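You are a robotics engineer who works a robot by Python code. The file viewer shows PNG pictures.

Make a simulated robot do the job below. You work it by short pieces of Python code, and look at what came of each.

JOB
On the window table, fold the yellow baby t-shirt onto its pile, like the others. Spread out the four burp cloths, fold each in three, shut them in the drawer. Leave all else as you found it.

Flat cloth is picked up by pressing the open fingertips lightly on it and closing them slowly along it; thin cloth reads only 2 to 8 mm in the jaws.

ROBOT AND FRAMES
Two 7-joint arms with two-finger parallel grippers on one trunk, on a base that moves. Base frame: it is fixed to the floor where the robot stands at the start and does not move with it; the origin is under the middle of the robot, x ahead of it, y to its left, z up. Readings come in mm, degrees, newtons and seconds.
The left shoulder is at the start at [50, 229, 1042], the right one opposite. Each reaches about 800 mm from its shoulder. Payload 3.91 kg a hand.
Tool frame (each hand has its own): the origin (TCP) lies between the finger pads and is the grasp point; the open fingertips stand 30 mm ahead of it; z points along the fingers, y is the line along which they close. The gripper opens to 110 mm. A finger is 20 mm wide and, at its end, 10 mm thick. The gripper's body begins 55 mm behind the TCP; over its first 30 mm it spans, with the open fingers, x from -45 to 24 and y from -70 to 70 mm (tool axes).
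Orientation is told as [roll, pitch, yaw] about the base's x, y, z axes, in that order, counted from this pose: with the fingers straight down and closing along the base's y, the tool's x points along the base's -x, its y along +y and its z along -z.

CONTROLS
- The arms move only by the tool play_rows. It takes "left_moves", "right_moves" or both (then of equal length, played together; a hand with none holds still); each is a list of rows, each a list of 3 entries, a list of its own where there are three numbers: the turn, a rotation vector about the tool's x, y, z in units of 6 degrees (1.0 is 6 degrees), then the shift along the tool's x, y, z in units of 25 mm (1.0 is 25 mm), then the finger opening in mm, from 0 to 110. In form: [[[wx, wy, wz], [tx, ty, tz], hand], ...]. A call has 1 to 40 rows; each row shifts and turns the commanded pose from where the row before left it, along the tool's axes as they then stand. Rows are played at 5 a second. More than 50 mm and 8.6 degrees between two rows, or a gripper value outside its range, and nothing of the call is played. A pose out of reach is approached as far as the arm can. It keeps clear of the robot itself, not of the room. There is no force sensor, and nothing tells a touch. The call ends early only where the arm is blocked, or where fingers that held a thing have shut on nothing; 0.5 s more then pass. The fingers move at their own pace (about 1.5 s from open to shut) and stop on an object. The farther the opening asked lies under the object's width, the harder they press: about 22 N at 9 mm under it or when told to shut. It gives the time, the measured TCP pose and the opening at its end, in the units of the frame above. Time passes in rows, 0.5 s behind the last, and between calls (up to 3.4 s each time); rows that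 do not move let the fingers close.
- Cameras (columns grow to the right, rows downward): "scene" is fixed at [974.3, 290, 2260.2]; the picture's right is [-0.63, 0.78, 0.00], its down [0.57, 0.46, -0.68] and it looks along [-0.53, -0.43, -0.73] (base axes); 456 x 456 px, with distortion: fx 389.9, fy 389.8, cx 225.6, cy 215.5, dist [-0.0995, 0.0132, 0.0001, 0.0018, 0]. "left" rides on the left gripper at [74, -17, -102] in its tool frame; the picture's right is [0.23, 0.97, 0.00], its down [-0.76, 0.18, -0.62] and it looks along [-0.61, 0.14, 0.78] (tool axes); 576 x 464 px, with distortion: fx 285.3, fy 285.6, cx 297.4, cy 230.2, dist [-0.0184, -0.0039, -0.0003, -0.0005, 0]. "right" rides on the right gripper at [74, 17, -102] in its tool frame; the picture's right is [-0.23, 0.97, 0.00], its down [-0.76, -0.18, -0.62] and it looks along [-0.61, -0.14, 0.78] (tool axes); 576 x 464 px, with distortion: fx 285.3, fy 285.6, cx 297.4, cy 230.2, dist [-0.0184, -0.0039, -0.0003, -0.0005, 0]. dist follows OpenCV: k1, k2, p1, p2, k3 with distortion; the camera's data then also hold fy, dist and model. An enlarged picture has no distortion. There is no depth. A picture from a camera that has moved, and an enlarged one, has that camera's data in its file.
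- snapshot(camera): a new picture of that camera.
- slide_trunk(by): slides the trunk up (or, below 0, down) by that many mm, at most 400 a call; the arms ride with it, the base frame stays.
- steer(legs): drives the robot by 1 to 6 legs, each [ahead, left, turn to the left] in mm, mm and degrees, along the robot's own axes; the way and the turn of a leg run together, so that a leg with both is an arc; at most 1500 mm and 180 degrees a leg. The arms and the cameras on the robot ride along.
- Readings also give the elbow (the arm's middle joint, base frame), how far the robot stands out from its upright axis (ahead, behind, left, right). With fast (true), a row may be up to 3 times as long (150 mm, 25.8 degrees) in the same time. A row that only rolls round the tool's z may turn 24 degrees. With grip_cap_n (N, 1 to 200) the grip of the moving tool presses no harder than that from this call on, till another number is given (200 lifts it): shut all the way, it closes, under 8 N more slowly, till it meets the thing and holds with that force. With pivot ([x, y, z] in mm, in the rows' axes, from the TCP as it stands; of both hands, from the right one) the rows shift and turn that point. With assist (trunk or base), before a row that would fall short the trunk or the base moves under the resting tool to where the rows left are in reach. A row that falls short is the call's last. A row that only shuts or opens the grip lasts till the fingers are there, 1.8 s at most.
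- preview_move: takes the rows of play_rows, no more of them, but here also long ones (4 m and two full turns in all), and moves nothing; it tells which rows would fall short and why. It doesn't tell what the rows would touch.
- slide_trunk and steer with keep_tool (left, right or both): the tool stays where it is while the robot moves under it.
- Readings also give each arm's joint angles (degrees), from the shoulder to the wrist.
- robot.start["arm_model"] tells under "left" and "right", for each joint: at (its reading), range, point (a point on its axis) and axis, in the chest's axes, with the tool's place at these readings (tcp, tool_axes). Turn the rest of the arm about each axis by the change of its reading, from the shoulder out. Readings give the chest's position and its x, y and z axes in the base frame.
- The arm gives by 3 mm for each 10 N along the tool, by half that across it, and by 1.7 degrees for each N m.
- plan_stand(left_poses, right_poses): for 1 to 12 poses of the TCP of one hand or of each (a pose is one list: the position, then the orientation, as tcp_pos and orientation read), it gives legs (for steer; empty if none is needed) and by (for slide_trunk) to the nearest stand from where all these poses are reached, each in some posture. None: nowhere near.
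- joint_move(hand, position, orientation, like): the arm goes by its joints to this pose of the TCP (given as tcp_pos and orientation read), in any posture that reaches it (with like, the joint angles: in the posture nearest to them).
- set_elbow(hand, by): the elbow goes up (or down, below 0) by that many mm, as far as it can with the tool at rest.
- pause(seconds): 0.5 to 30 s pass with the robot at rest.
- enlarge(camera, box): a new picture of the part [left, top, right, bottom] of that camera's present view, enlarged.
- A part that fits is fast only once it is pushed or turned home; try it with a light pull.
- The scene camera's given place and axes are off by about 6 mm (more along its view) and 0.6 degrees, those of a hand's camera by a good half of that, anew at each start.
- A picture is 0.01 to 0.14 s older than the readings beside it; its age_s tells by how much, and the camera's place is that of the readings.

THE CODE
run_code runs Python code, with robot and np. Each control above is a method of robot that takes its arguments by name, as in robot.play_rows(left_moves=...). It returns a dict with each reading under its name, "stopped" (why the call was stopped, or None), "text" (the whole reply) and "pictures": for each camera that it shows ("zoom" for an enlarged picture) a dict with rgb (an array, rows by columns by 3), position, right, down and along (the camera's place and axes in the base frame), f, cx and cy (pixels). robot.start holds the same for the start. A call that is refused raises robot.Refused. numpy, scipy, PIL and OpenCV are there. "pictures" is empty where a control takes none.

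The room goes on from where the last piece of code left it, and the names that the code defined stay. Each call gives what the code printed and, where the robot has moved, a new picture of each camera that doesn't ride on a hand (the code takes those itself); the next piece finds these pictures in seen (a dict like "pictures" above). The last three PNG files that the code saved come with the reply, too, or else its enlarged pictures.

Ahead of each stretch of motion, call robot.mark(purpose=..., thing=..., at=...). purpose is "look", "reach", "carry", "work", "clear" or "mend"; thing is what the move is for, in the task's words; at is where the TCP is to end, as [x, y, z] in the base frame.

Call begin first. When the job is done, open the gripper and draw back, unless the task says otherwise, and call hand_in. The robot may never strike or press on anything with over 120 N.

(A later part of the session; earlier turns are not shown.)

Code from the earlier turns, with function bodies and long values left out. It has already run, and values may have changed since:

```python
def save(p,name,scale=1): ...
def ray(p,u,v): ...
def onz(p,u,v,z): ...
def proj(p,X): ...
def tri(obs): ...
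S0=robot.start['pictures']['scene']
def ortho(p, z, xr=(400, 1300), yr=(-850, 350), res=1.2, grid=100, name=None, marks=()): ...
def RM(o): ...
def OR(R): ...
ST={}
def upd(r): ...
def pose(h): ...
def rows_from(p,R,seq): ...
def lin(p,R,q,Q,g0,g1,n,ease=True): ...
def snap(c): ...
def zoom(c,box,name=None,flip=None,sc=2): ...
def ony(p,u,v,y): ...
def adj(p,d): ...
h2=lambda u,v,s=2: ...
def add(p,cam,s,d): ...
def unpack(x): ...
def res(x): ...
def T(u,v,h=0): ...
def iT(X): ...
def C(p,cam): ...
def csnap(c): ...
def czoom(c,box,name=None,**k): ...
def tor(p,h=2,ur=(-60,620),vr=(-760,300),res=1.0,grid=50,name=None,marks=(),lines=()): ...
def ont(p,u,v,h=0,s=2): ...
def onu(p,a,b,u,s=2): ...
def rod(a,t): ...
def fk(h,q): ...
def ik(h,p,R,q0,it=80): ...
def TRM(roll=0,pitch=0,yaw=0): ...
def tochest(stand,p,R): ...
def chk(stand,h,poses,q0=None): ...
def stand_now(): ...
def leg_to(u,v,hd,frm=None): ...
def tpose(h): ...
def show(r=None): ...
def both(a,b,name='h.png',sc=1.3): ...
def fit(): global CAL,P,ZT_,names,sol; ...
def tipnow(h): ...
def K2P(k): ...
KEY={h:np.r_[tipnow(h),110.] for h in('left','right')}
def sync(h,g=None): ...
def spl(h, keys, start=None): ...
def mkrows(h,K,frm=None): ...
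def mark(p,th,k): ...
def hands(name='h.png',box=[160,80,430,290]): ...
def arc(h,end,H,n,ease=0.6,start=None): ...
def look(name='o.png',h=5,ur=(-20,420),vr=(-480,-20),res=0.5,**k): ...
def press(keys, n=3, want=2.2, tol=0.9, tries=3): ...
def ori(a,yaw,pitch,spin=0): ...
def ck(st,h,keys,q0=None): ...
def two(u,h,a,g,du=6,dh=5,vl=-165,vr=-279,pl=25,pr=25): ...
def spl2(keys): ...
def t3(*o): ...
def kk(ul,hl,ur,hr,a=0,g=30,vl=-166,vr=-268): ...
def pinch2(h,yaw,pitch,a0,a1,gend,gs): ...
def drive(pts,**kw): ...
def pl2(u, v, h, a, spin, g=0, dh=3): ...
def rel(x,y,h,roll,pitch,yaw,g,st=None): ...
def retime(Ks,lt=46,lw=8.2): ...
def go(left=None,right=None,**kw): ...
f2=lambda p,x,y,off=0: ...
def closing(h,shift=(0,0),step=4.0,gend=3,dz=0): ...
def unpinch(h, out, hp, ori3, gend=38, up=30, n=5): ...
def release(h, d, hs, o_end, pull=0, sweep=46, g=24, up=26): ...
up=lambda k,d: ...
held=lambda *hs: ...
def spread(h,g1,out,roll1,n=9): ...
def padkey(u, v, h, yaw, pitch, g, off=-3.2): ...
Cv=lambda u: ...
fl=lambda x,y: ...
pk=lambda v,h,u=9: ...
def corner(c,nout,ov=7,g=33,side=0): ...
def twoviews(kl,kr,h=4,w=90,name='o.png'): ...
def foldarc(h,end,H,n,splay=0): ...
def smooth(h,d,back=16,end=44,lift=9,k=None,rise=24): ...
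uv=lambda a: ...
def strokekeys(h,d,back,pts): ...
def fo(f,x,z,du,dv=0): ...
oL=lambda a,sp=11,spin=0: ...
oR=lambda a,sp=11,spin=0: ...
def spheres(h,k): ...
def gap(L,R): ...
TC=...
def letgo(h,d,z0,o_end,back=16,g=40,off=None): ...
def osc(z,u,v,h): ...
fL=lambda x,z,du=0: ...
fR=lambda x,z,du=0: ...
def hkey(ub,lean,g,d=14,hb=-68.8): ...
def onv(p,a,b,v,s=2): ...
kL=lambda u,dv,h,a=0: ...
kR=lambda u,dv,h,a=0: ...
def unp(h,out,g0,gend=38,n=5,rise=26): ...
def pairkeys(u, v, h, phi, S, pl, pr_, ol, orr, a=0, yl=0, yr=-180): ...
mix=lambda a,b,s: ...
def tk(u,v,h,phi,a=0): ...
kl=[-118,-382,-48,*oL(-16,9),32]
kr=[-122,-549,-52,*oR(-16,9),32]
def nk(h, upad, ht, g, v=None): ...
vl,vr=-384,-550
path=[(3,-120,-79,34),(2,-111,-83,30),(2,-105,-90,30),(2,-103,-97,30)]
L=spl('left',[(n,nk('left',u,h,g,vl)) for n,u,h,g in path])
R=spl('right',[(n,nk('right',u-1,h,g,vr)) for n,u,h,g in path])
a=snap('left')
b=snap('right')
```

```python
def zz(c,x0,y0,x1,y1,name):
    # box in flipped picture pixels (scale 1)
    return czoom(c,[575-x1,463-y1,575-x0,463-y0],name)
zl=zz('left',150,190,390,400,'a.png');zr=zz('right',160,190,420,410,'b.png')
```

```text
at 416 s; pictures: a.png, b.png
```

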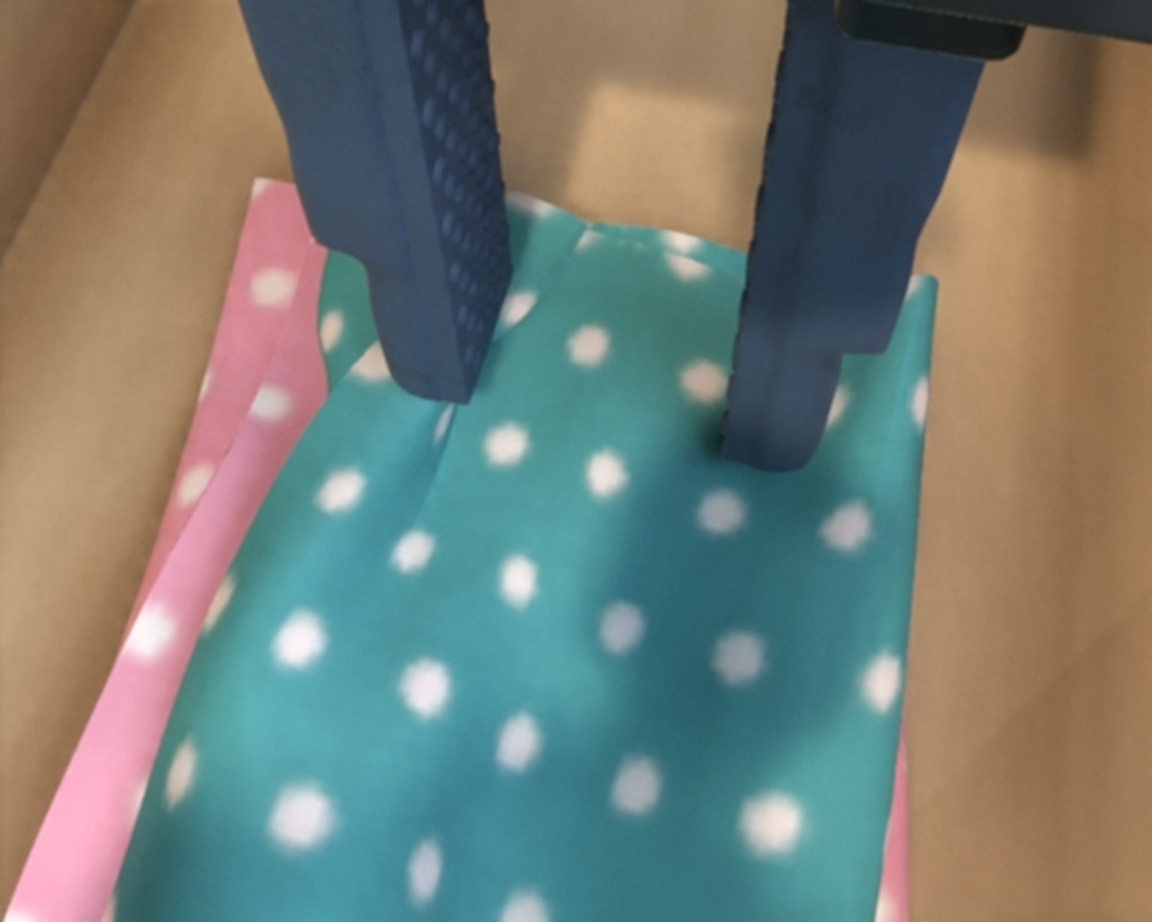

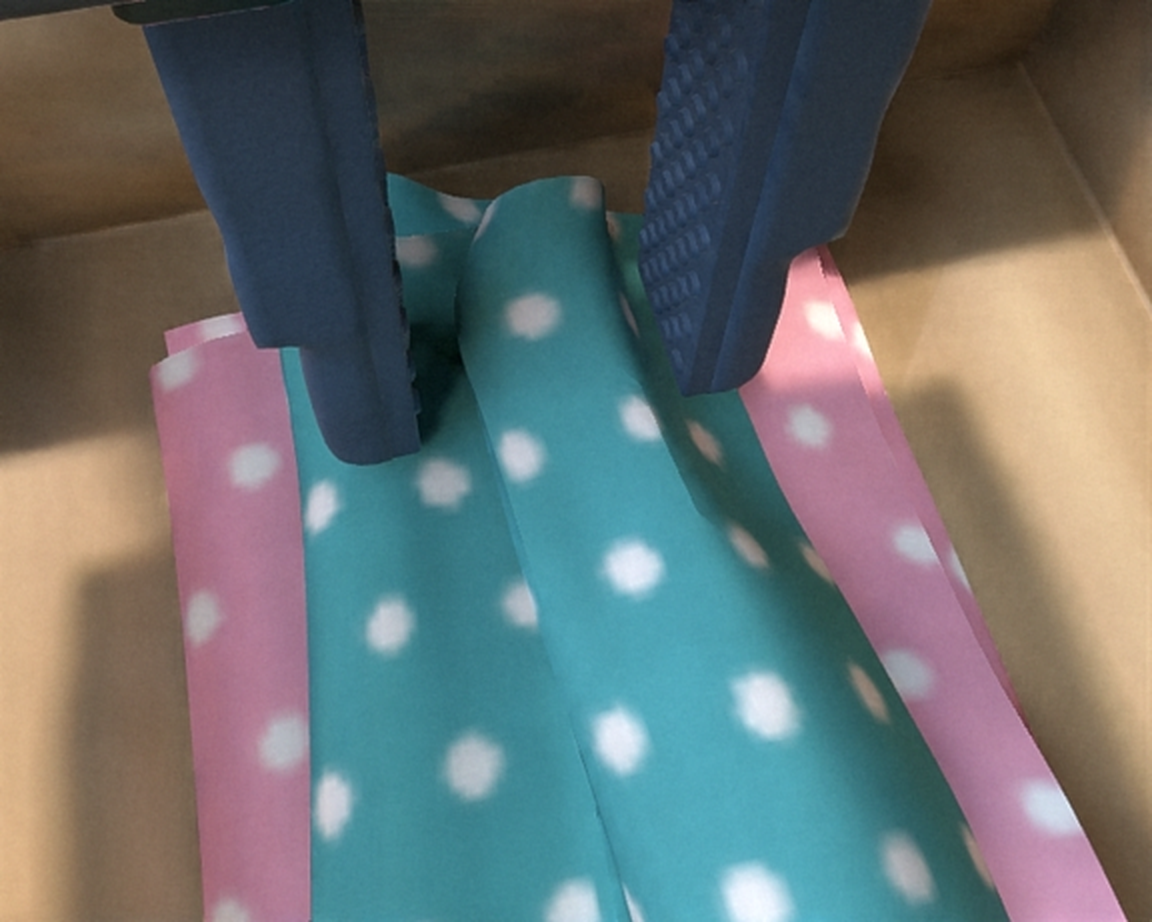

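```python
k=KEY['right'].copy();k[2]=-103.3;k[0]-=1
mark('mend',TC,k)
r=press(dict(right=k),n=2,want=2.0)
K=spread('right',62,(-1,0),0,n=8)[:-2]
print(K.round(1))
r=go(right=K)
a=snap('left');b=snap('right');both(a,b,'h.png',1.5)
z=look('o.png',-95,ur=(-220,20),vr=(-640,-300),res=0.4)
```

```text
right tip [ -89.1 -550.6 -101.8    0.     7.8  -90.2] err [ 0.4 -0.6  1.5  0.  -0.2 -0.2] g 30.2
[[ -91.5 -550.  -103.4    0.     8.   -90.    30. ]
 [ -93.5 -550.  -103.5    0.     8.   -90.    34. ]
 [ -95.5 -550.  -103.6    0.     8.   -90.    38. ]
 [ -97.5 -550.  -103.6    0.     8.   -90.    42. ]
 [ -99.5 -550.  -103.7    0.     8.   -90.    46. ]
 [-101.5 -550.  -103.8    0.     8.   -90.    50. ]
 [-103.5 -550.  -103.9    0.     8.   -90.    54. ]
 [-105.5 -550.  -104.     0.     8.   -90.    58. ]
 [-105.5 -550.  -104.     0.     8.   -90.    62. ]
 [-105.5 -550.  -104.     0.     8.   -90.    62. ]]
right 10 rows, max step 2.0 0
right tip [-104.6 -550.9 -103.4    0.4    7.8  -90.1] err [ 0.9 -0.9  0.6  0.4 -0.2 -0.1] g 61.9
at 419 s; pictures: scene, h.png, o.png
```

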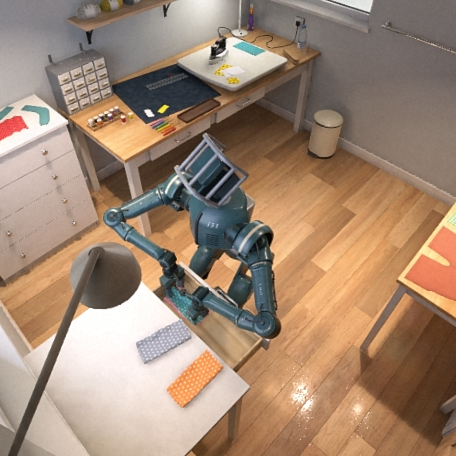

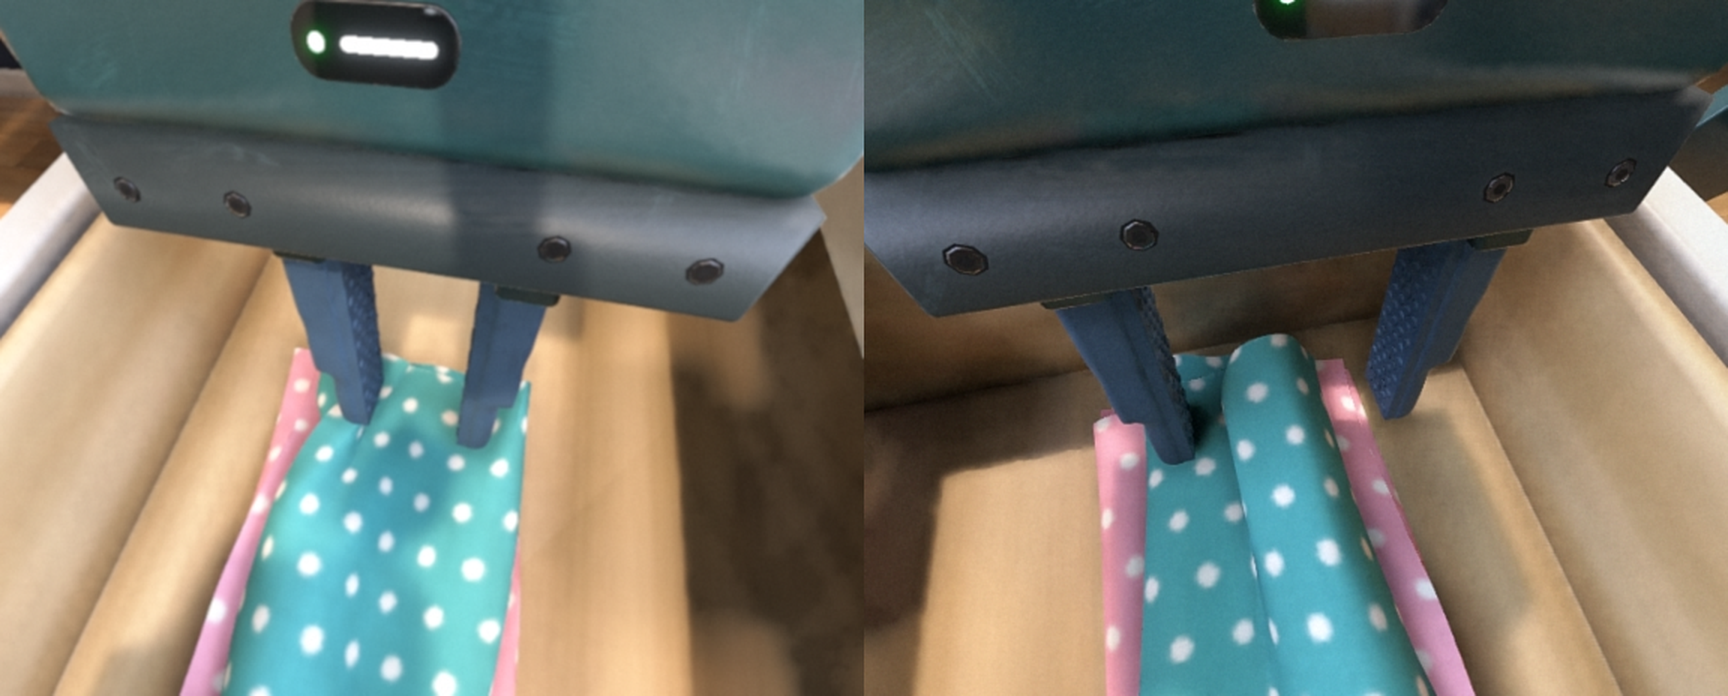

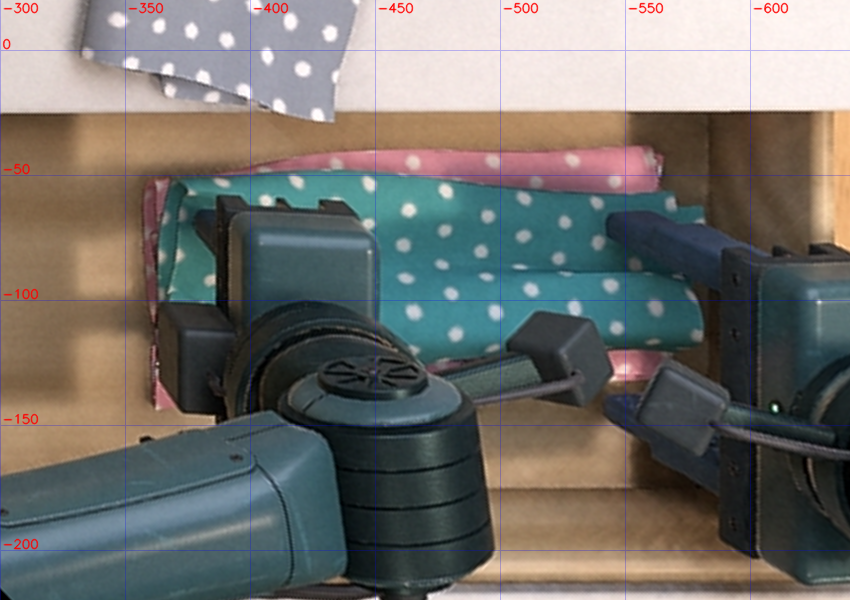

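```python
kl=KEY['left'].copy();kr=KEY['right'].copy()
kl1=up(kl,14);kl2=[-101,-386,-62,0,10,90,52]
kr1=up(kr,7);kr2=[-106,-552,-90.5,0,8,-90,50]
kr1[6]=62
mark('mend',TC,kl2)
r=go(left=spl('left',[(2,kl1),(3,kl2)]),right=spl('right',[(2,kr1),(3,kr2)]))
a=snap('left');b=snap('right');both(a,b,'h.png',1.5)
z=look('o.png',-95,ur=(-220,20),vr=(-640,-300),res=0.4)
zl=zz('left',170,200,410,410,'a.png')
```

```text
left 5 rows, max step 11.4 0.5
right 5 rows, max step 4.2 0
left tip [-100.9 -386.   -62.1    0.2    9.9   90.2] err [ 0.1 -0.  -0.1  0.2 -0.1  0.2] g 52.3
right tip [-106.  -552.4  -90.7    0.     8.1  -90.2] err [ 0.  -0.4 -0.2  0.   0.1 -0.2] g 49.9
at 420 s; pictures: scene, h.png, o.png, a.png
```

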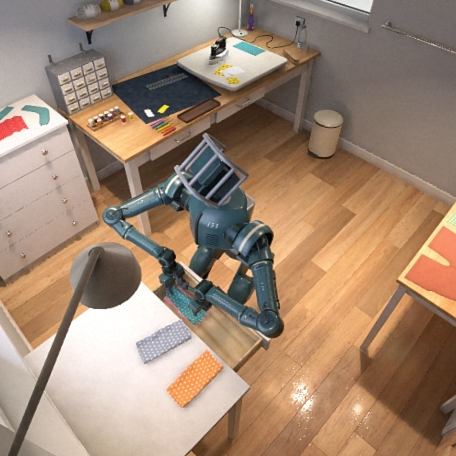

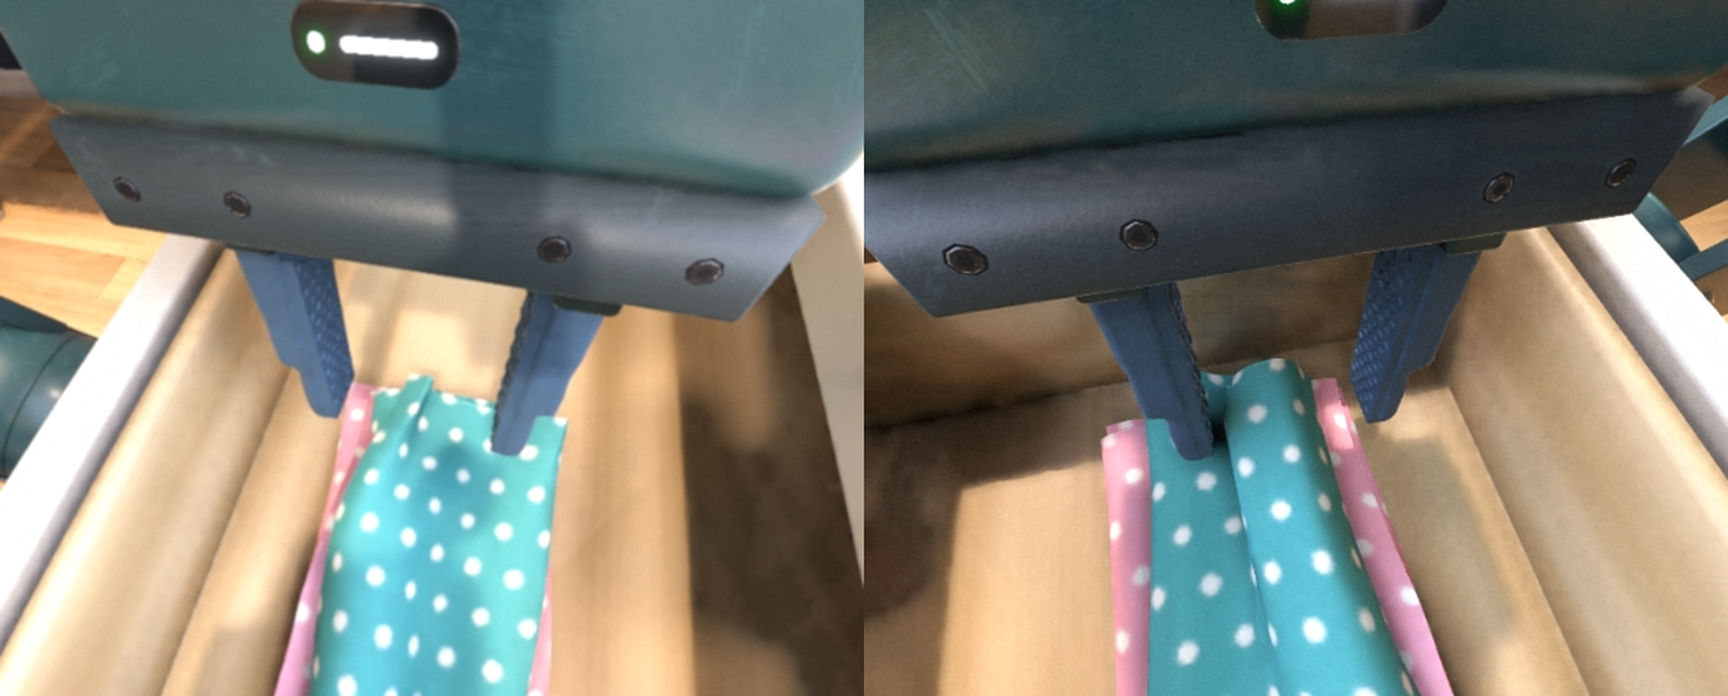

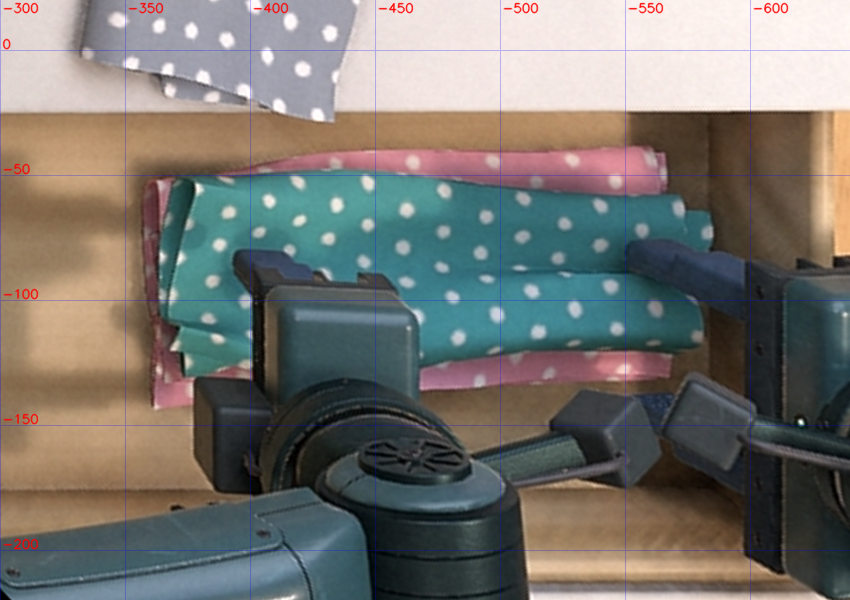

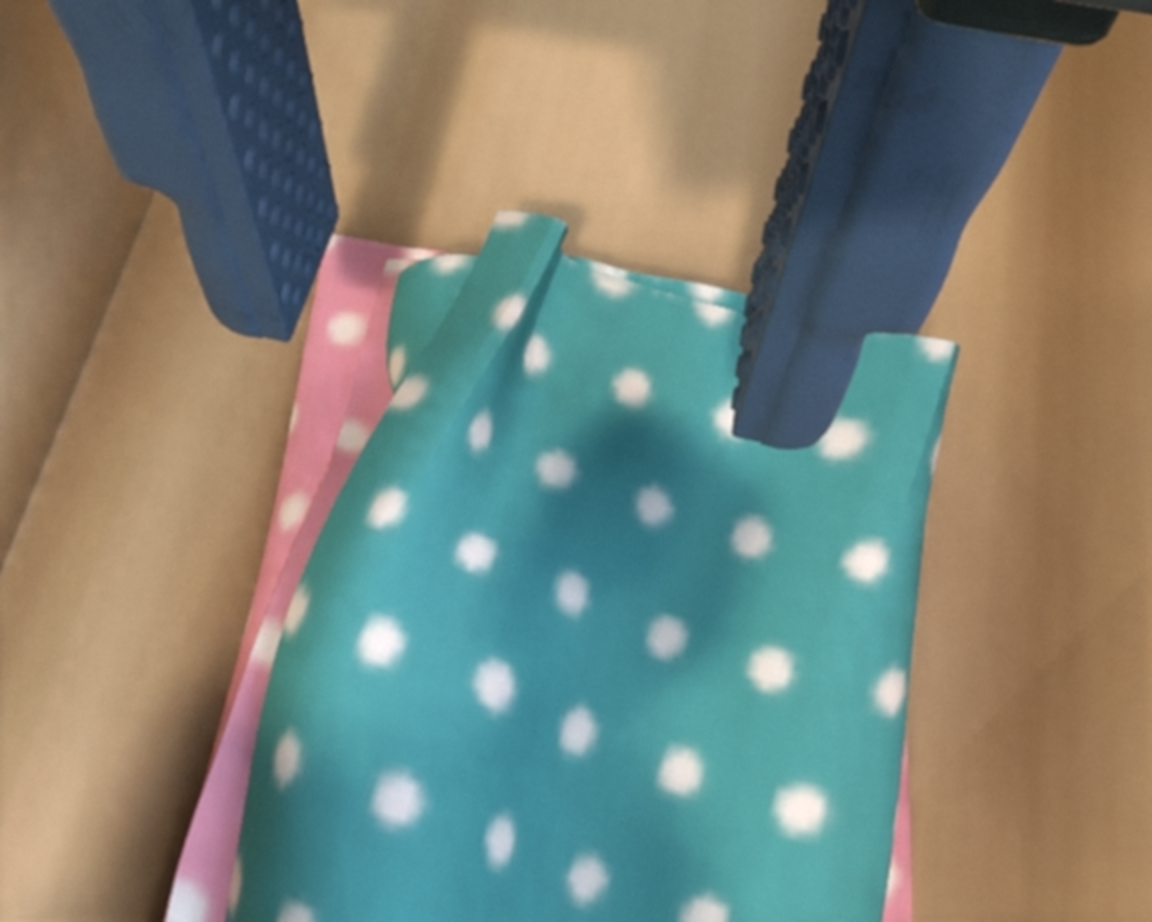

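```python
c=np.array([T(u,v,h) for u in(-150,-30) for v in(-440,-340) for h in(-110,-60)]);q=proj(C(S0,'scene'),c)
cx,cy=q.mean(0);print(q.min(0),q.max(0))
zs=czoom('scene',[cx-22,cy-22,cx+22,cy+22],'s.png')
```

```text
[179.2 296.5] [215.2 333.8]
at 420 s; pictures: s.png
```

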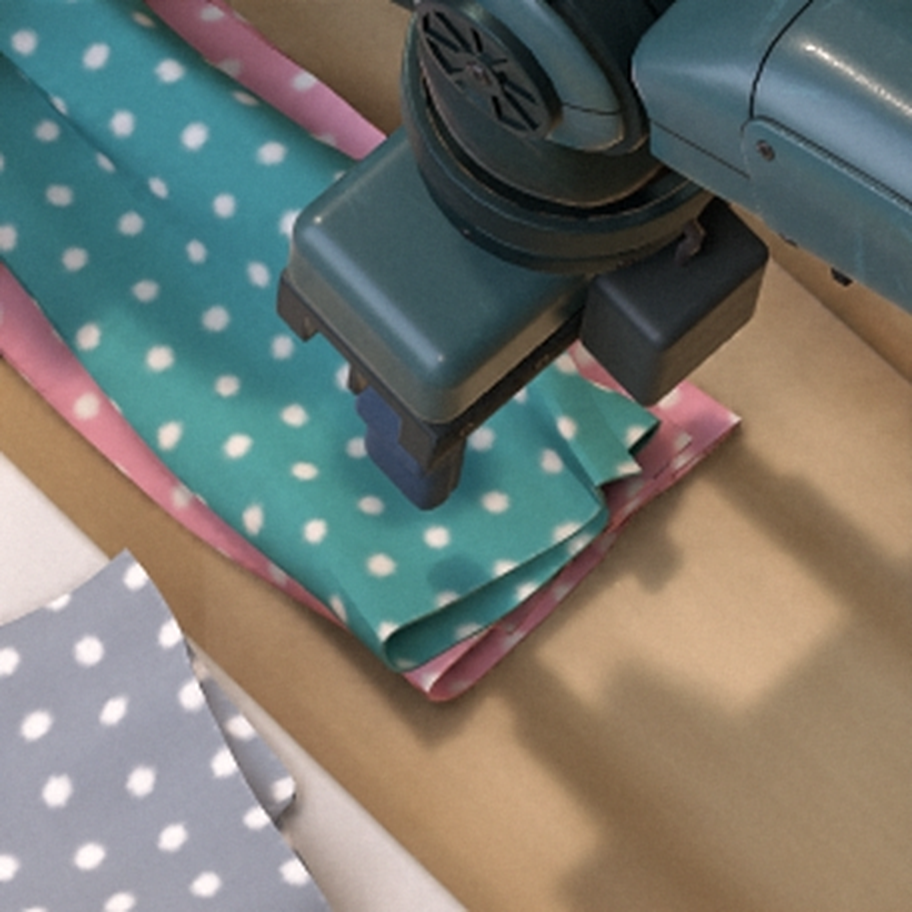

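```python
kl1=[-100,-401,-70,0,18,90,48];kl2=[-100,-404,-88.5,0,19,90,46]
L=spl('left',[(2,kl1),(3,kl2)]);print(gap(L,[KEY['right']]))
mark('mend',TC,kl2)
r=go(left=L)
a=snap('left');b=snap('right');both(a,b,'h.png',1.5)
zl=zz('left',170,200,410,410,'a.png')
```

```text
[ 1  3  1 -2 -3]
left 5 rows, max step 8.3 4.2
left tip [-100.  -404.2  -89.     0.    19.    90.1] err [-0.  -0.2 -0.5  0.   0.   0.1] g 45.4
at 422 s; pictures: scene, h.png, a.png
```

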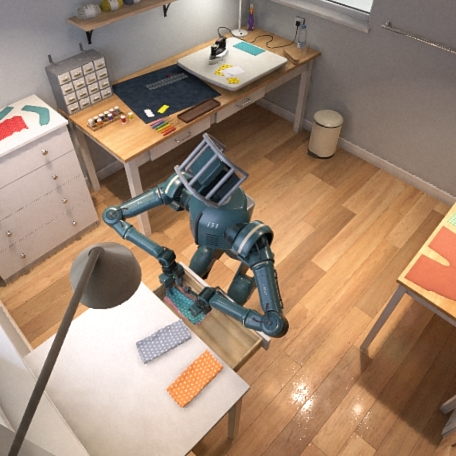

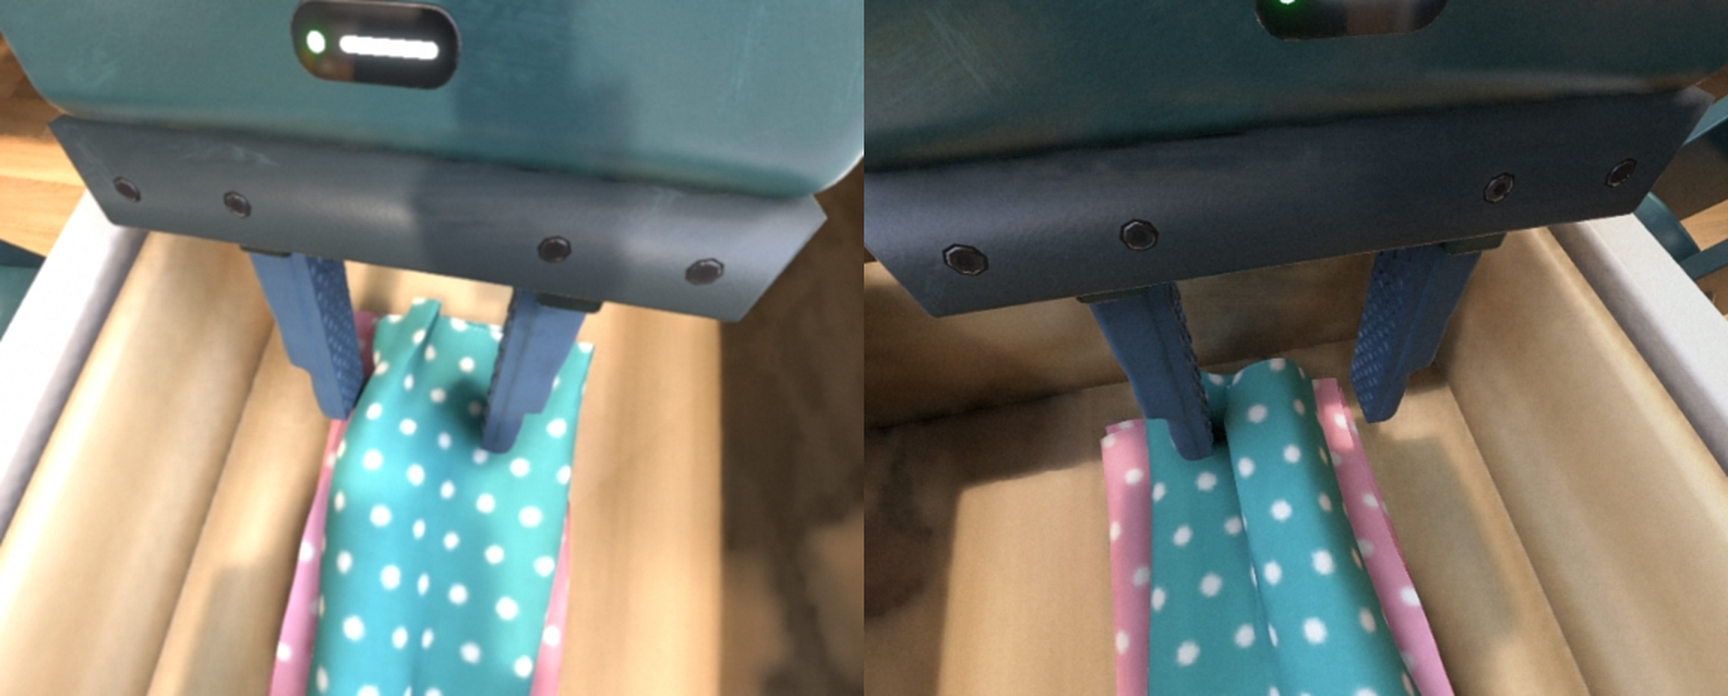

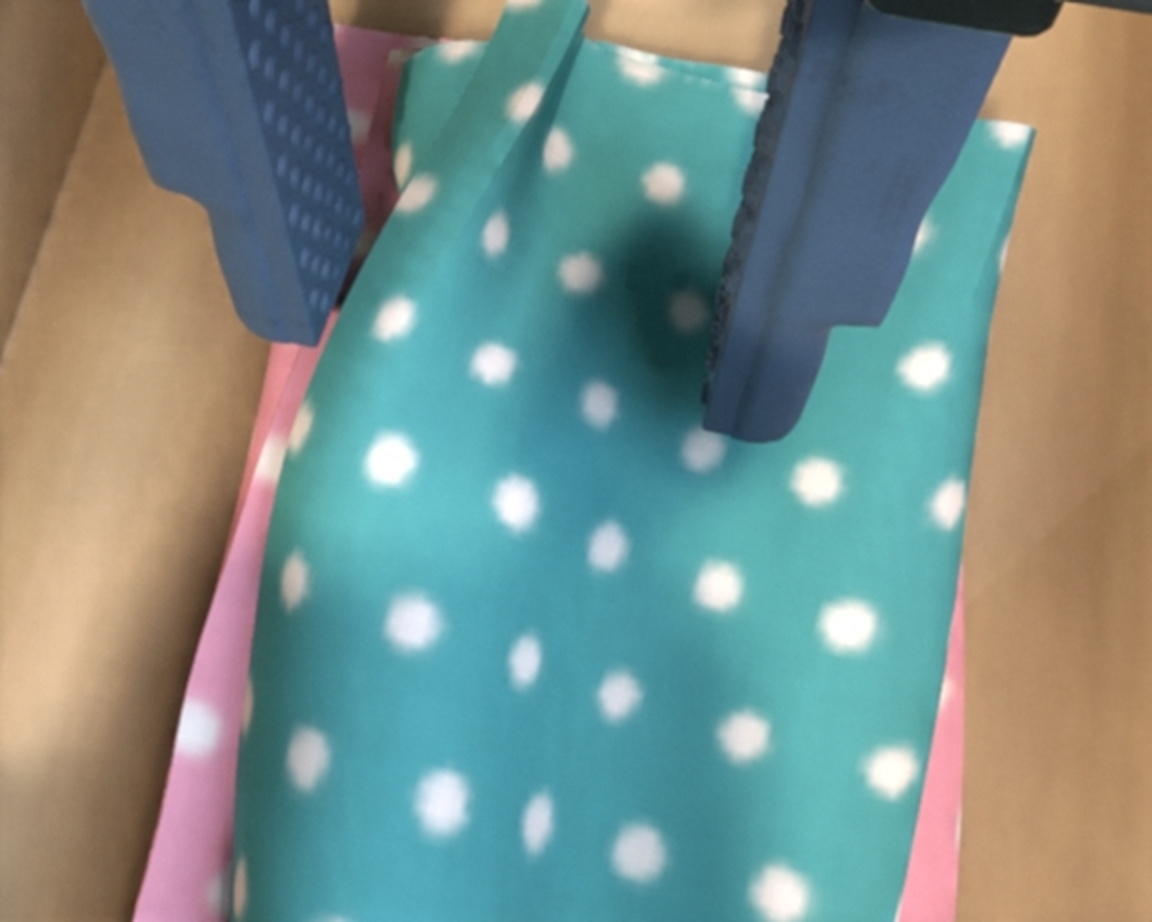

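```python
L=closing('left',shift=(2,0),step=6.7,gend=7);R=closing('right',shift=(2,0),step=7.5,gend=7)
mark('mend',TC,L[-1])
r=go(left=L,right=R)
if held('left','right'):
    kl=KEY['left'].copy();kr=KEY['right'].copy();kl[0]+=5;kr[0]+=5
    r=go(left=spl('left',[(4,up(kl,26))]),right=spl('right',[(4,up(kr,26))]))
a=snap('left');b=snap('right');both(a,b,'h.png',1.5)
z=look('o.png',-95,ur=(-220,20),vr=(-640,-300),res=0.4)
```

```text
left 10 rows, max step 0.3 0
right 10 rows, max step 0.3 0
left tip [ -97.8 -403.5  -88.7    0.    19.    90.1] err [ 0.2  0.5 -0.2  0.   0.   0.1] g 5.0
right tip [-104.  -552.7  -90.7    0.     8.2  -90.1] err [-0.  -0.7 -0.2  0.   0.2 -0.1] g 7.9
left 4 rows, max step 7.9 0
right 4 rows, max step 7.9 0
left tip [ -93.5 -403.9  -63.2    0.    19.    90. ] err [-0.5  0.1 -0.7  0.   0.  -0. ] g 4.8
right tip [ -98.8 -552.3  -64.7    0.     8.2  -90.1] err [ 0.2 -0.3 -0.2  0.   0.2 -0.1] g 7.9
at 431 s; pictures: scene, h.png, o.png
```

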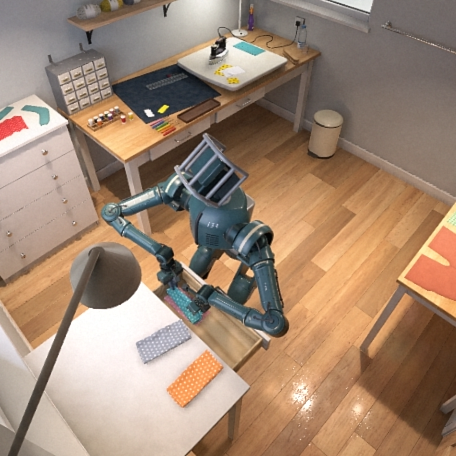

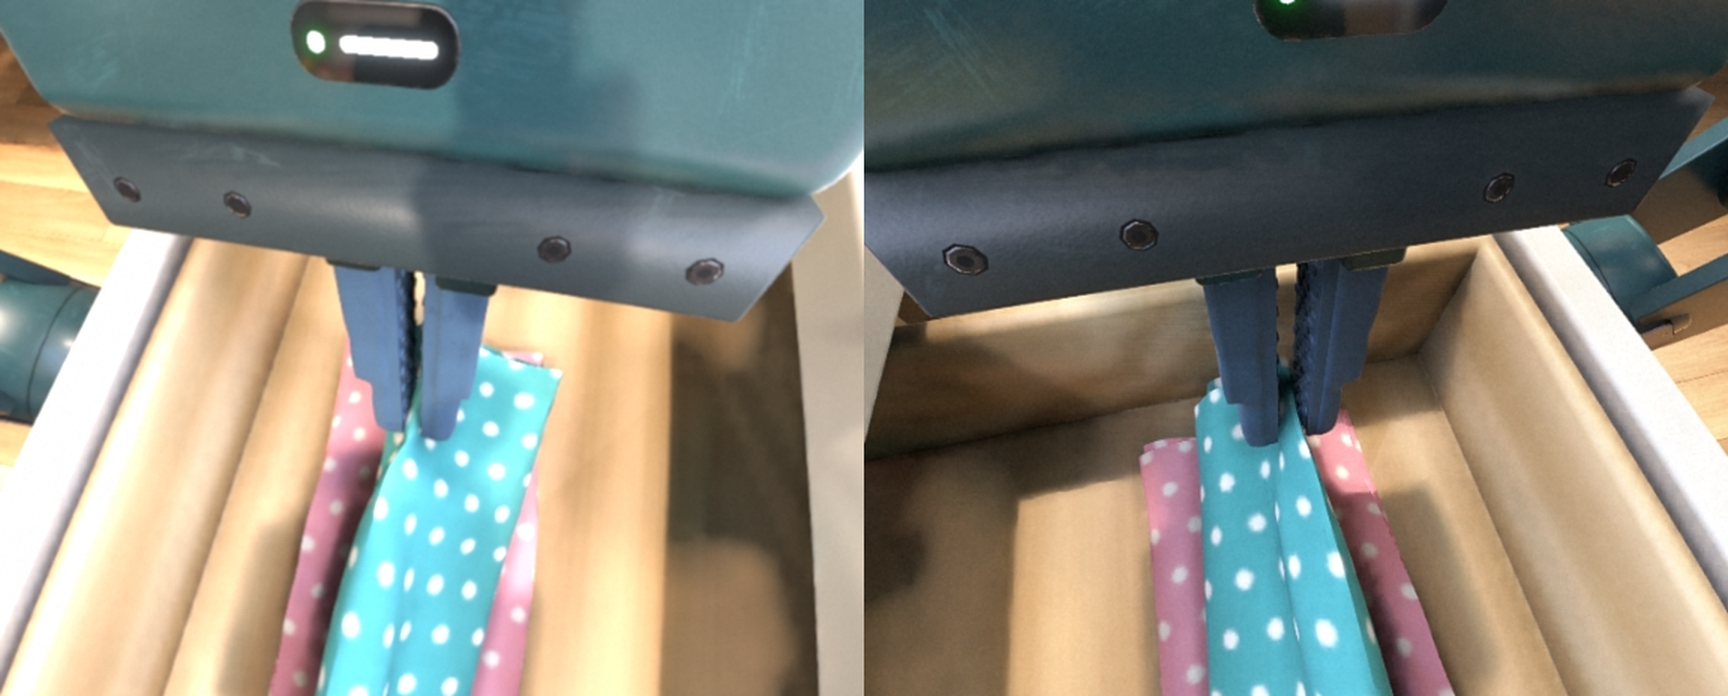

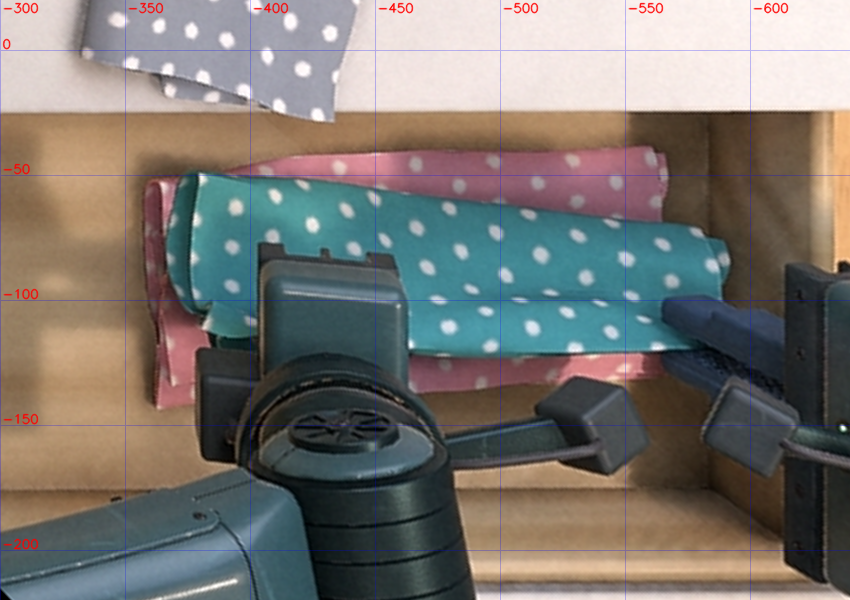

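```python
import inspect
st=np.array([-530,-400,0,1042.])
ck(st,'left',[KEY['left'],[-40,-170,-20,*oL(-8,19),0],[-95,-170,-103,0,19,90,0]])
ck(st,'right',[KEY['right'],[-45,-318,-20,*oR(-8,8),0],[-100,-318,-106,0,8,-90,0]])
ck(st,'right',[[-194,-400,-52,0,0,-90,0],[-299,-400,-52,*oR(8,0),0]])
ck(st,'left',[[-194,-330,-52,0,0,90,0],[-299,-330,-52,*oL(8,0),0]])
```

```text
   left [ -93. -404.  -62.    0.   19.   90.] err 0 [ 77  26 -95  97 -97  63 -19] wrist [ 436.   68. -115.] elb [331. 345. -66.]
   left [ -40. -170.  -20.   -8.   19.   87.] err 0 [ 80  59 -91 100 -87  64 -53] wrist [461. 302. -75.] elb [226. 483. -30.]
   left [ -95. -170. -103.    0.   19.   90.] err 0 [ 72  59 -95 100 -87  59 -53] wrist [ 435.  302. -156.] elb [218. 484. -56.]
   right [ -99. -552.  -64.    0.    8.  -90.] err 0 [  86   44 -105  106  -94   67  -28] wrist [ 431. -183. -107.] elb [ 285. -431.  -21.]
   right [ -45. -318.  -20.    8.    8.  -89.] err 0 [  88    4 -100   79  -96   70  -14] wrist [454.  51. -65.] elb [ 360. -229.  -13.]
   right [-100. -318. -106.    0.    8.  -90.] err 0 [  79    3 -104   79  -97   66  -12] wrist [ 430.   51. -149.] elb [ 354. -227.  -63.]
   right [-194. -400.  -52.    0.    0.  -90.] err 0 [  86   16 -103  111  -99   78    7] wrist [336.  -0. -92.] elb [ 353. -293.  -28.]
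   right [-299. -400.  -52.   -8.    0.  -90.] err 0 [  82   13 -103  123  -97   79   20] wrist [262.   0. -95.] elb [ 353. -282.  -46.]
   left [-194. -330.  -52.    0.    0.   90.] err 0 [  81   30  -99  120 -104   82    2] wrist [336.  70. -93.] elb [325. 367. -46.]
   left [-299. -330.  -52.    8.    0.   90.] err 0 [  78   29 -101  133 -102   83   15] wrist [262.  70. -95.] elb [323. 363. -64.]
at 431 s; pictures: none, as the robot has not moved
```

```python
mark('mend',TC,[-100,-318,-106,0,8,-90,0])
k0={h:KEY[h].copy() for h in KEY}
r=drive([(-530,-400,0)],keep_tool='both')
print(r['text'][:600]);print(stand_now(),KEY,ST['left_grip_width'],ST['right_grip_width'])
a=snap('left');b=snap('right');both(a,b,'h.png',1.5)
```

```text
left [ -93.2 -393.9  -34.8] [-0.1 18.9 90.1] g 4.8 j [ 77  25 -94  96 -97  63 -19] el [-201.  -55.  194.]
right [ -99.6 -556.2  -35. ] [  0.3   7.9 -90. ] g 7.9 j [  86   44 -104  106  -94   67  -28] el [-249. -830.  238.]
stand [-528.9 -397.3    0.1 1041.7] t 435.1
time_s: 435.1
left_tcp_pos: [402.3, -324.3, 746.5]
left_orientation: [-0.1, 18.9, 84.5]
left_grip_width: 4.8
left_joint angles: [77.0, 25.1, -94.5, 96.1, -96.8, 63.4, -19.1]
left_elbow: [328.0, 23.1, 974.9]
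right_tcp_pos: [380.2, -485.2, 746.3]
right_orientation: [0.3, 7.9, -95.6]
right_grip_width: 7.9
right_joint angles: [85.7, 44.3, -104.4, 105.9, -94.4, 67.0, -28.2]
right_elbow: [205.0, -742.9, 1019.1]
trunk travel left (down, up): [-262.0, 241.0]
robot x, y, heading: [-31.7, -285.5, -5.5]
stands out: [500.0, 300.0, 400.0, 500.0]
chest position: [-35.4, -285.0, 1041.7]
chest axes: [[0.9951,
[-528.9 -397.3    0.1 1041.7] {'left': array([ -93.1, -403.6,  -63.2,   -0.1,   18.9,   90.1,    0. ]), 'right': array([ -99.4, -552. ,  -64.7,    0.3,    7.9,  -90. ,    0. ])} 4.8 7.9
at 435 s; pictures: scene, h.png
```

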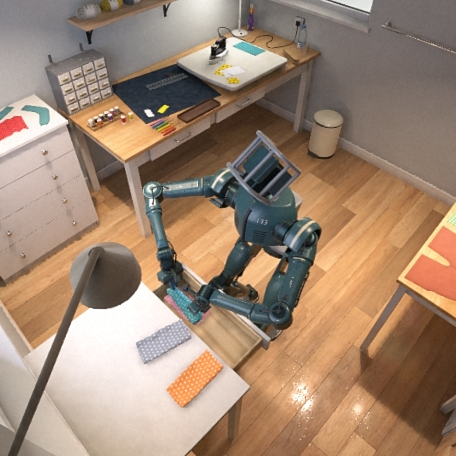

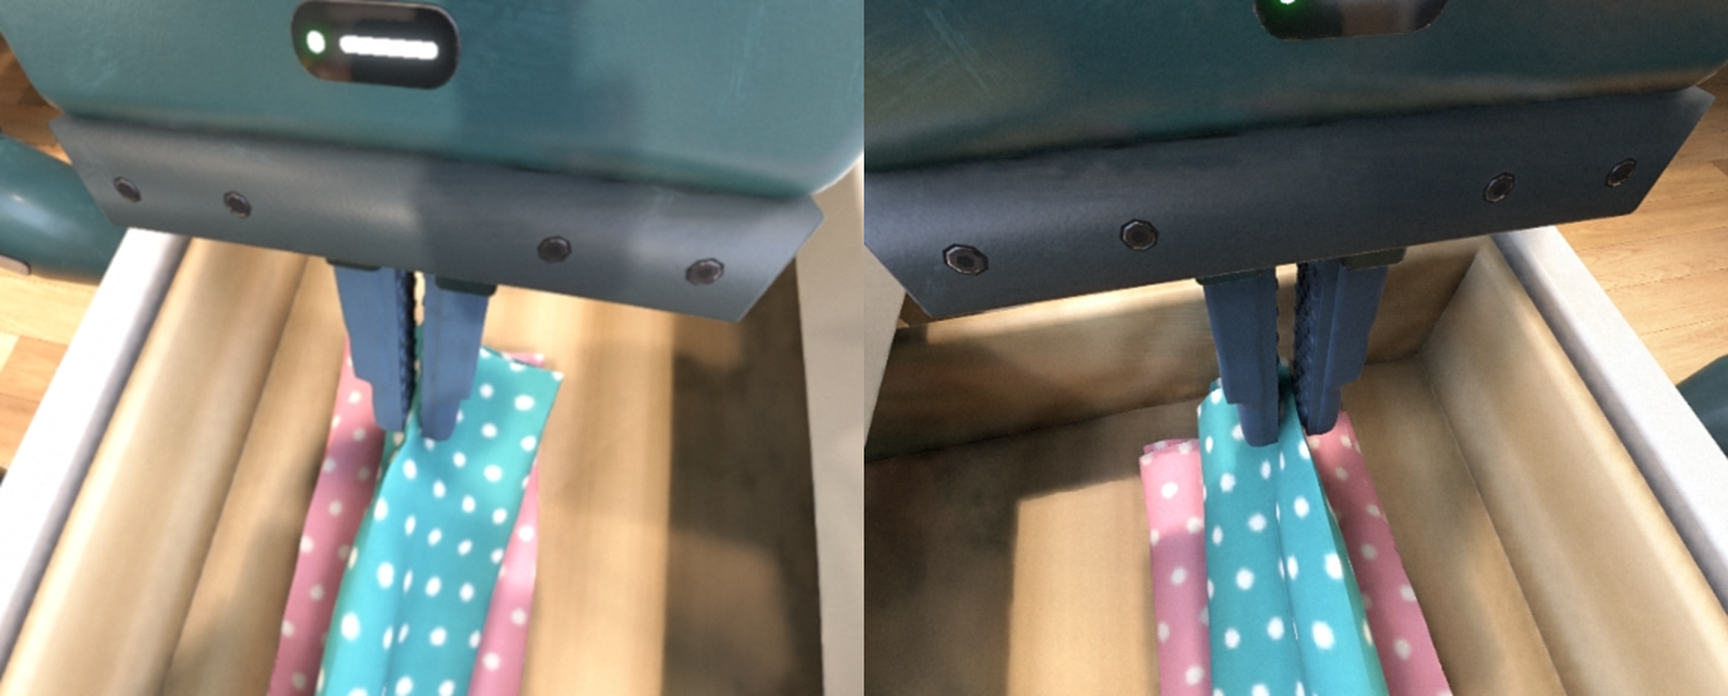

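```python
def pk(u,h,vl,vr,a=0,sl=11,sr=16,dhl=2.6,dhr=-1.0,dul=5):
    return ([u+dul,vl,h+dhl,*oL(a,sl),0],[u,vr,h+dhr,*oR(a,sr),0])
vl,vr=-178,-326
keys=[(3,pk(-85,-28,-388,-536,-2,18,9)),(4,pk(-60,-16,-285,-433,-6,14,13)),(5,pk(-42,-36,vl-6,vr-6,-8)),(2,pk(-44,-52,vl,vr,-8)),(3,pk(-72,-66,vl,vr,-4)),(3,pk(-92,-86,vl,vr,0))]
K=spl2(keys);print(gap(K['left'],K['right']))
mark('mend',TC,K['left'][-1])
r=go(**K)
a=snap('left');b=snap('right');both(a,b,'h.png',1.5)
z=look('o.png',-103,ur=(-220,20),vr=(-600,-80),res=0.5)
```

```text
[-3 -3 -3 -3 -3 -4 -4 -4 -4 -4 -4 -4 -4 -4 -4 -4 -4 -4 -4 -4]
left 20 rows, max step 31.5 1.6
right 20 rows, max step 31.4 1.6
left tip [ -86.8 -177.7  -83.7   -0.2   11.2   90.1] err [ 0.2  0.3 -0.3 -0.2  0.2  0.1] g 4.8
right tip [ -91.3 -325.4  -87.     0.1   15.9  -90. ] err [ 0.7  0.6  0.   0.1 -0.1 -0. ] g 7.9
at 440 s; pictures: scene, h.png, o.png
```

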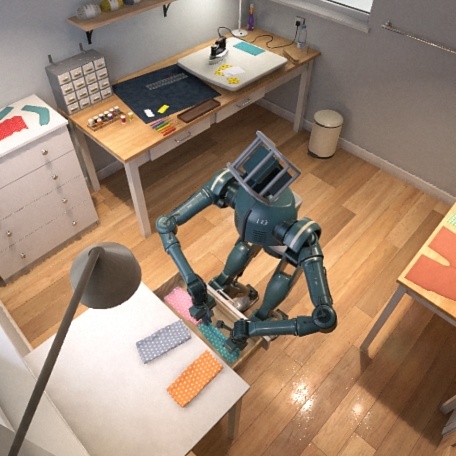

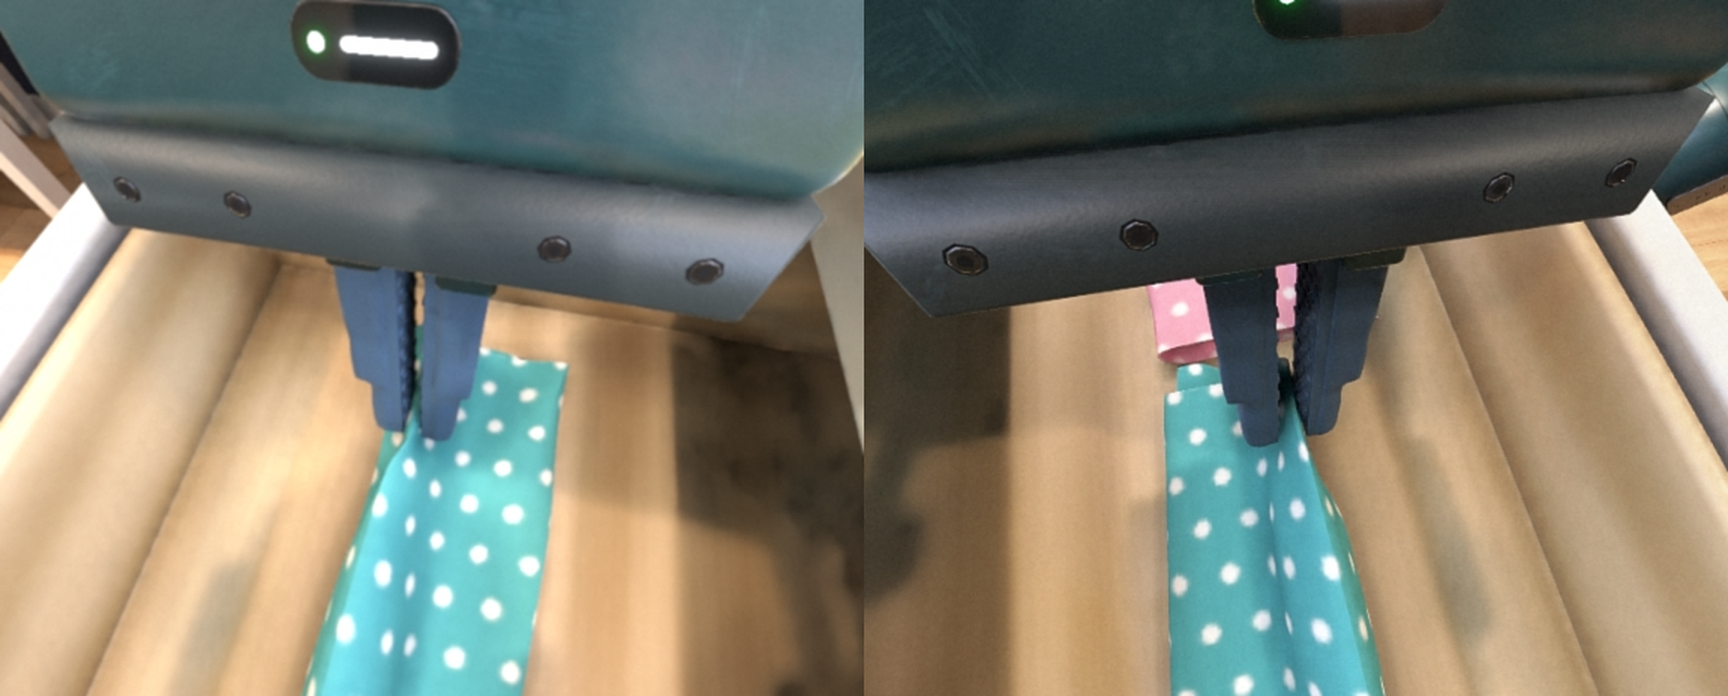

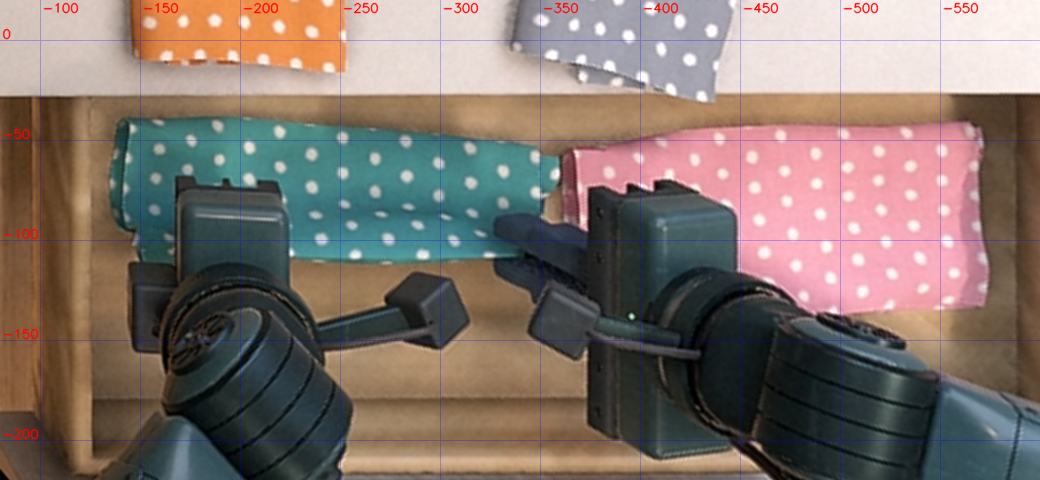

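```python
zl=zz('left',190,220,370,380,'a.png');zr=zz('right',180,220,360,380,'b.png')
c=np.array([T(u,v,h) for u in(-120,-30) for v in(-180,-120) for h in(-110,-70)]);q=proj(C(S0,'scene'),c)
cx,cy=q.mean(0);zs=czoom('scene',[cx-22,cy-22,cx+22,cy+22],'s.png')
```

```text
at 440 s; pictures: a.png, b.png, s.png
```

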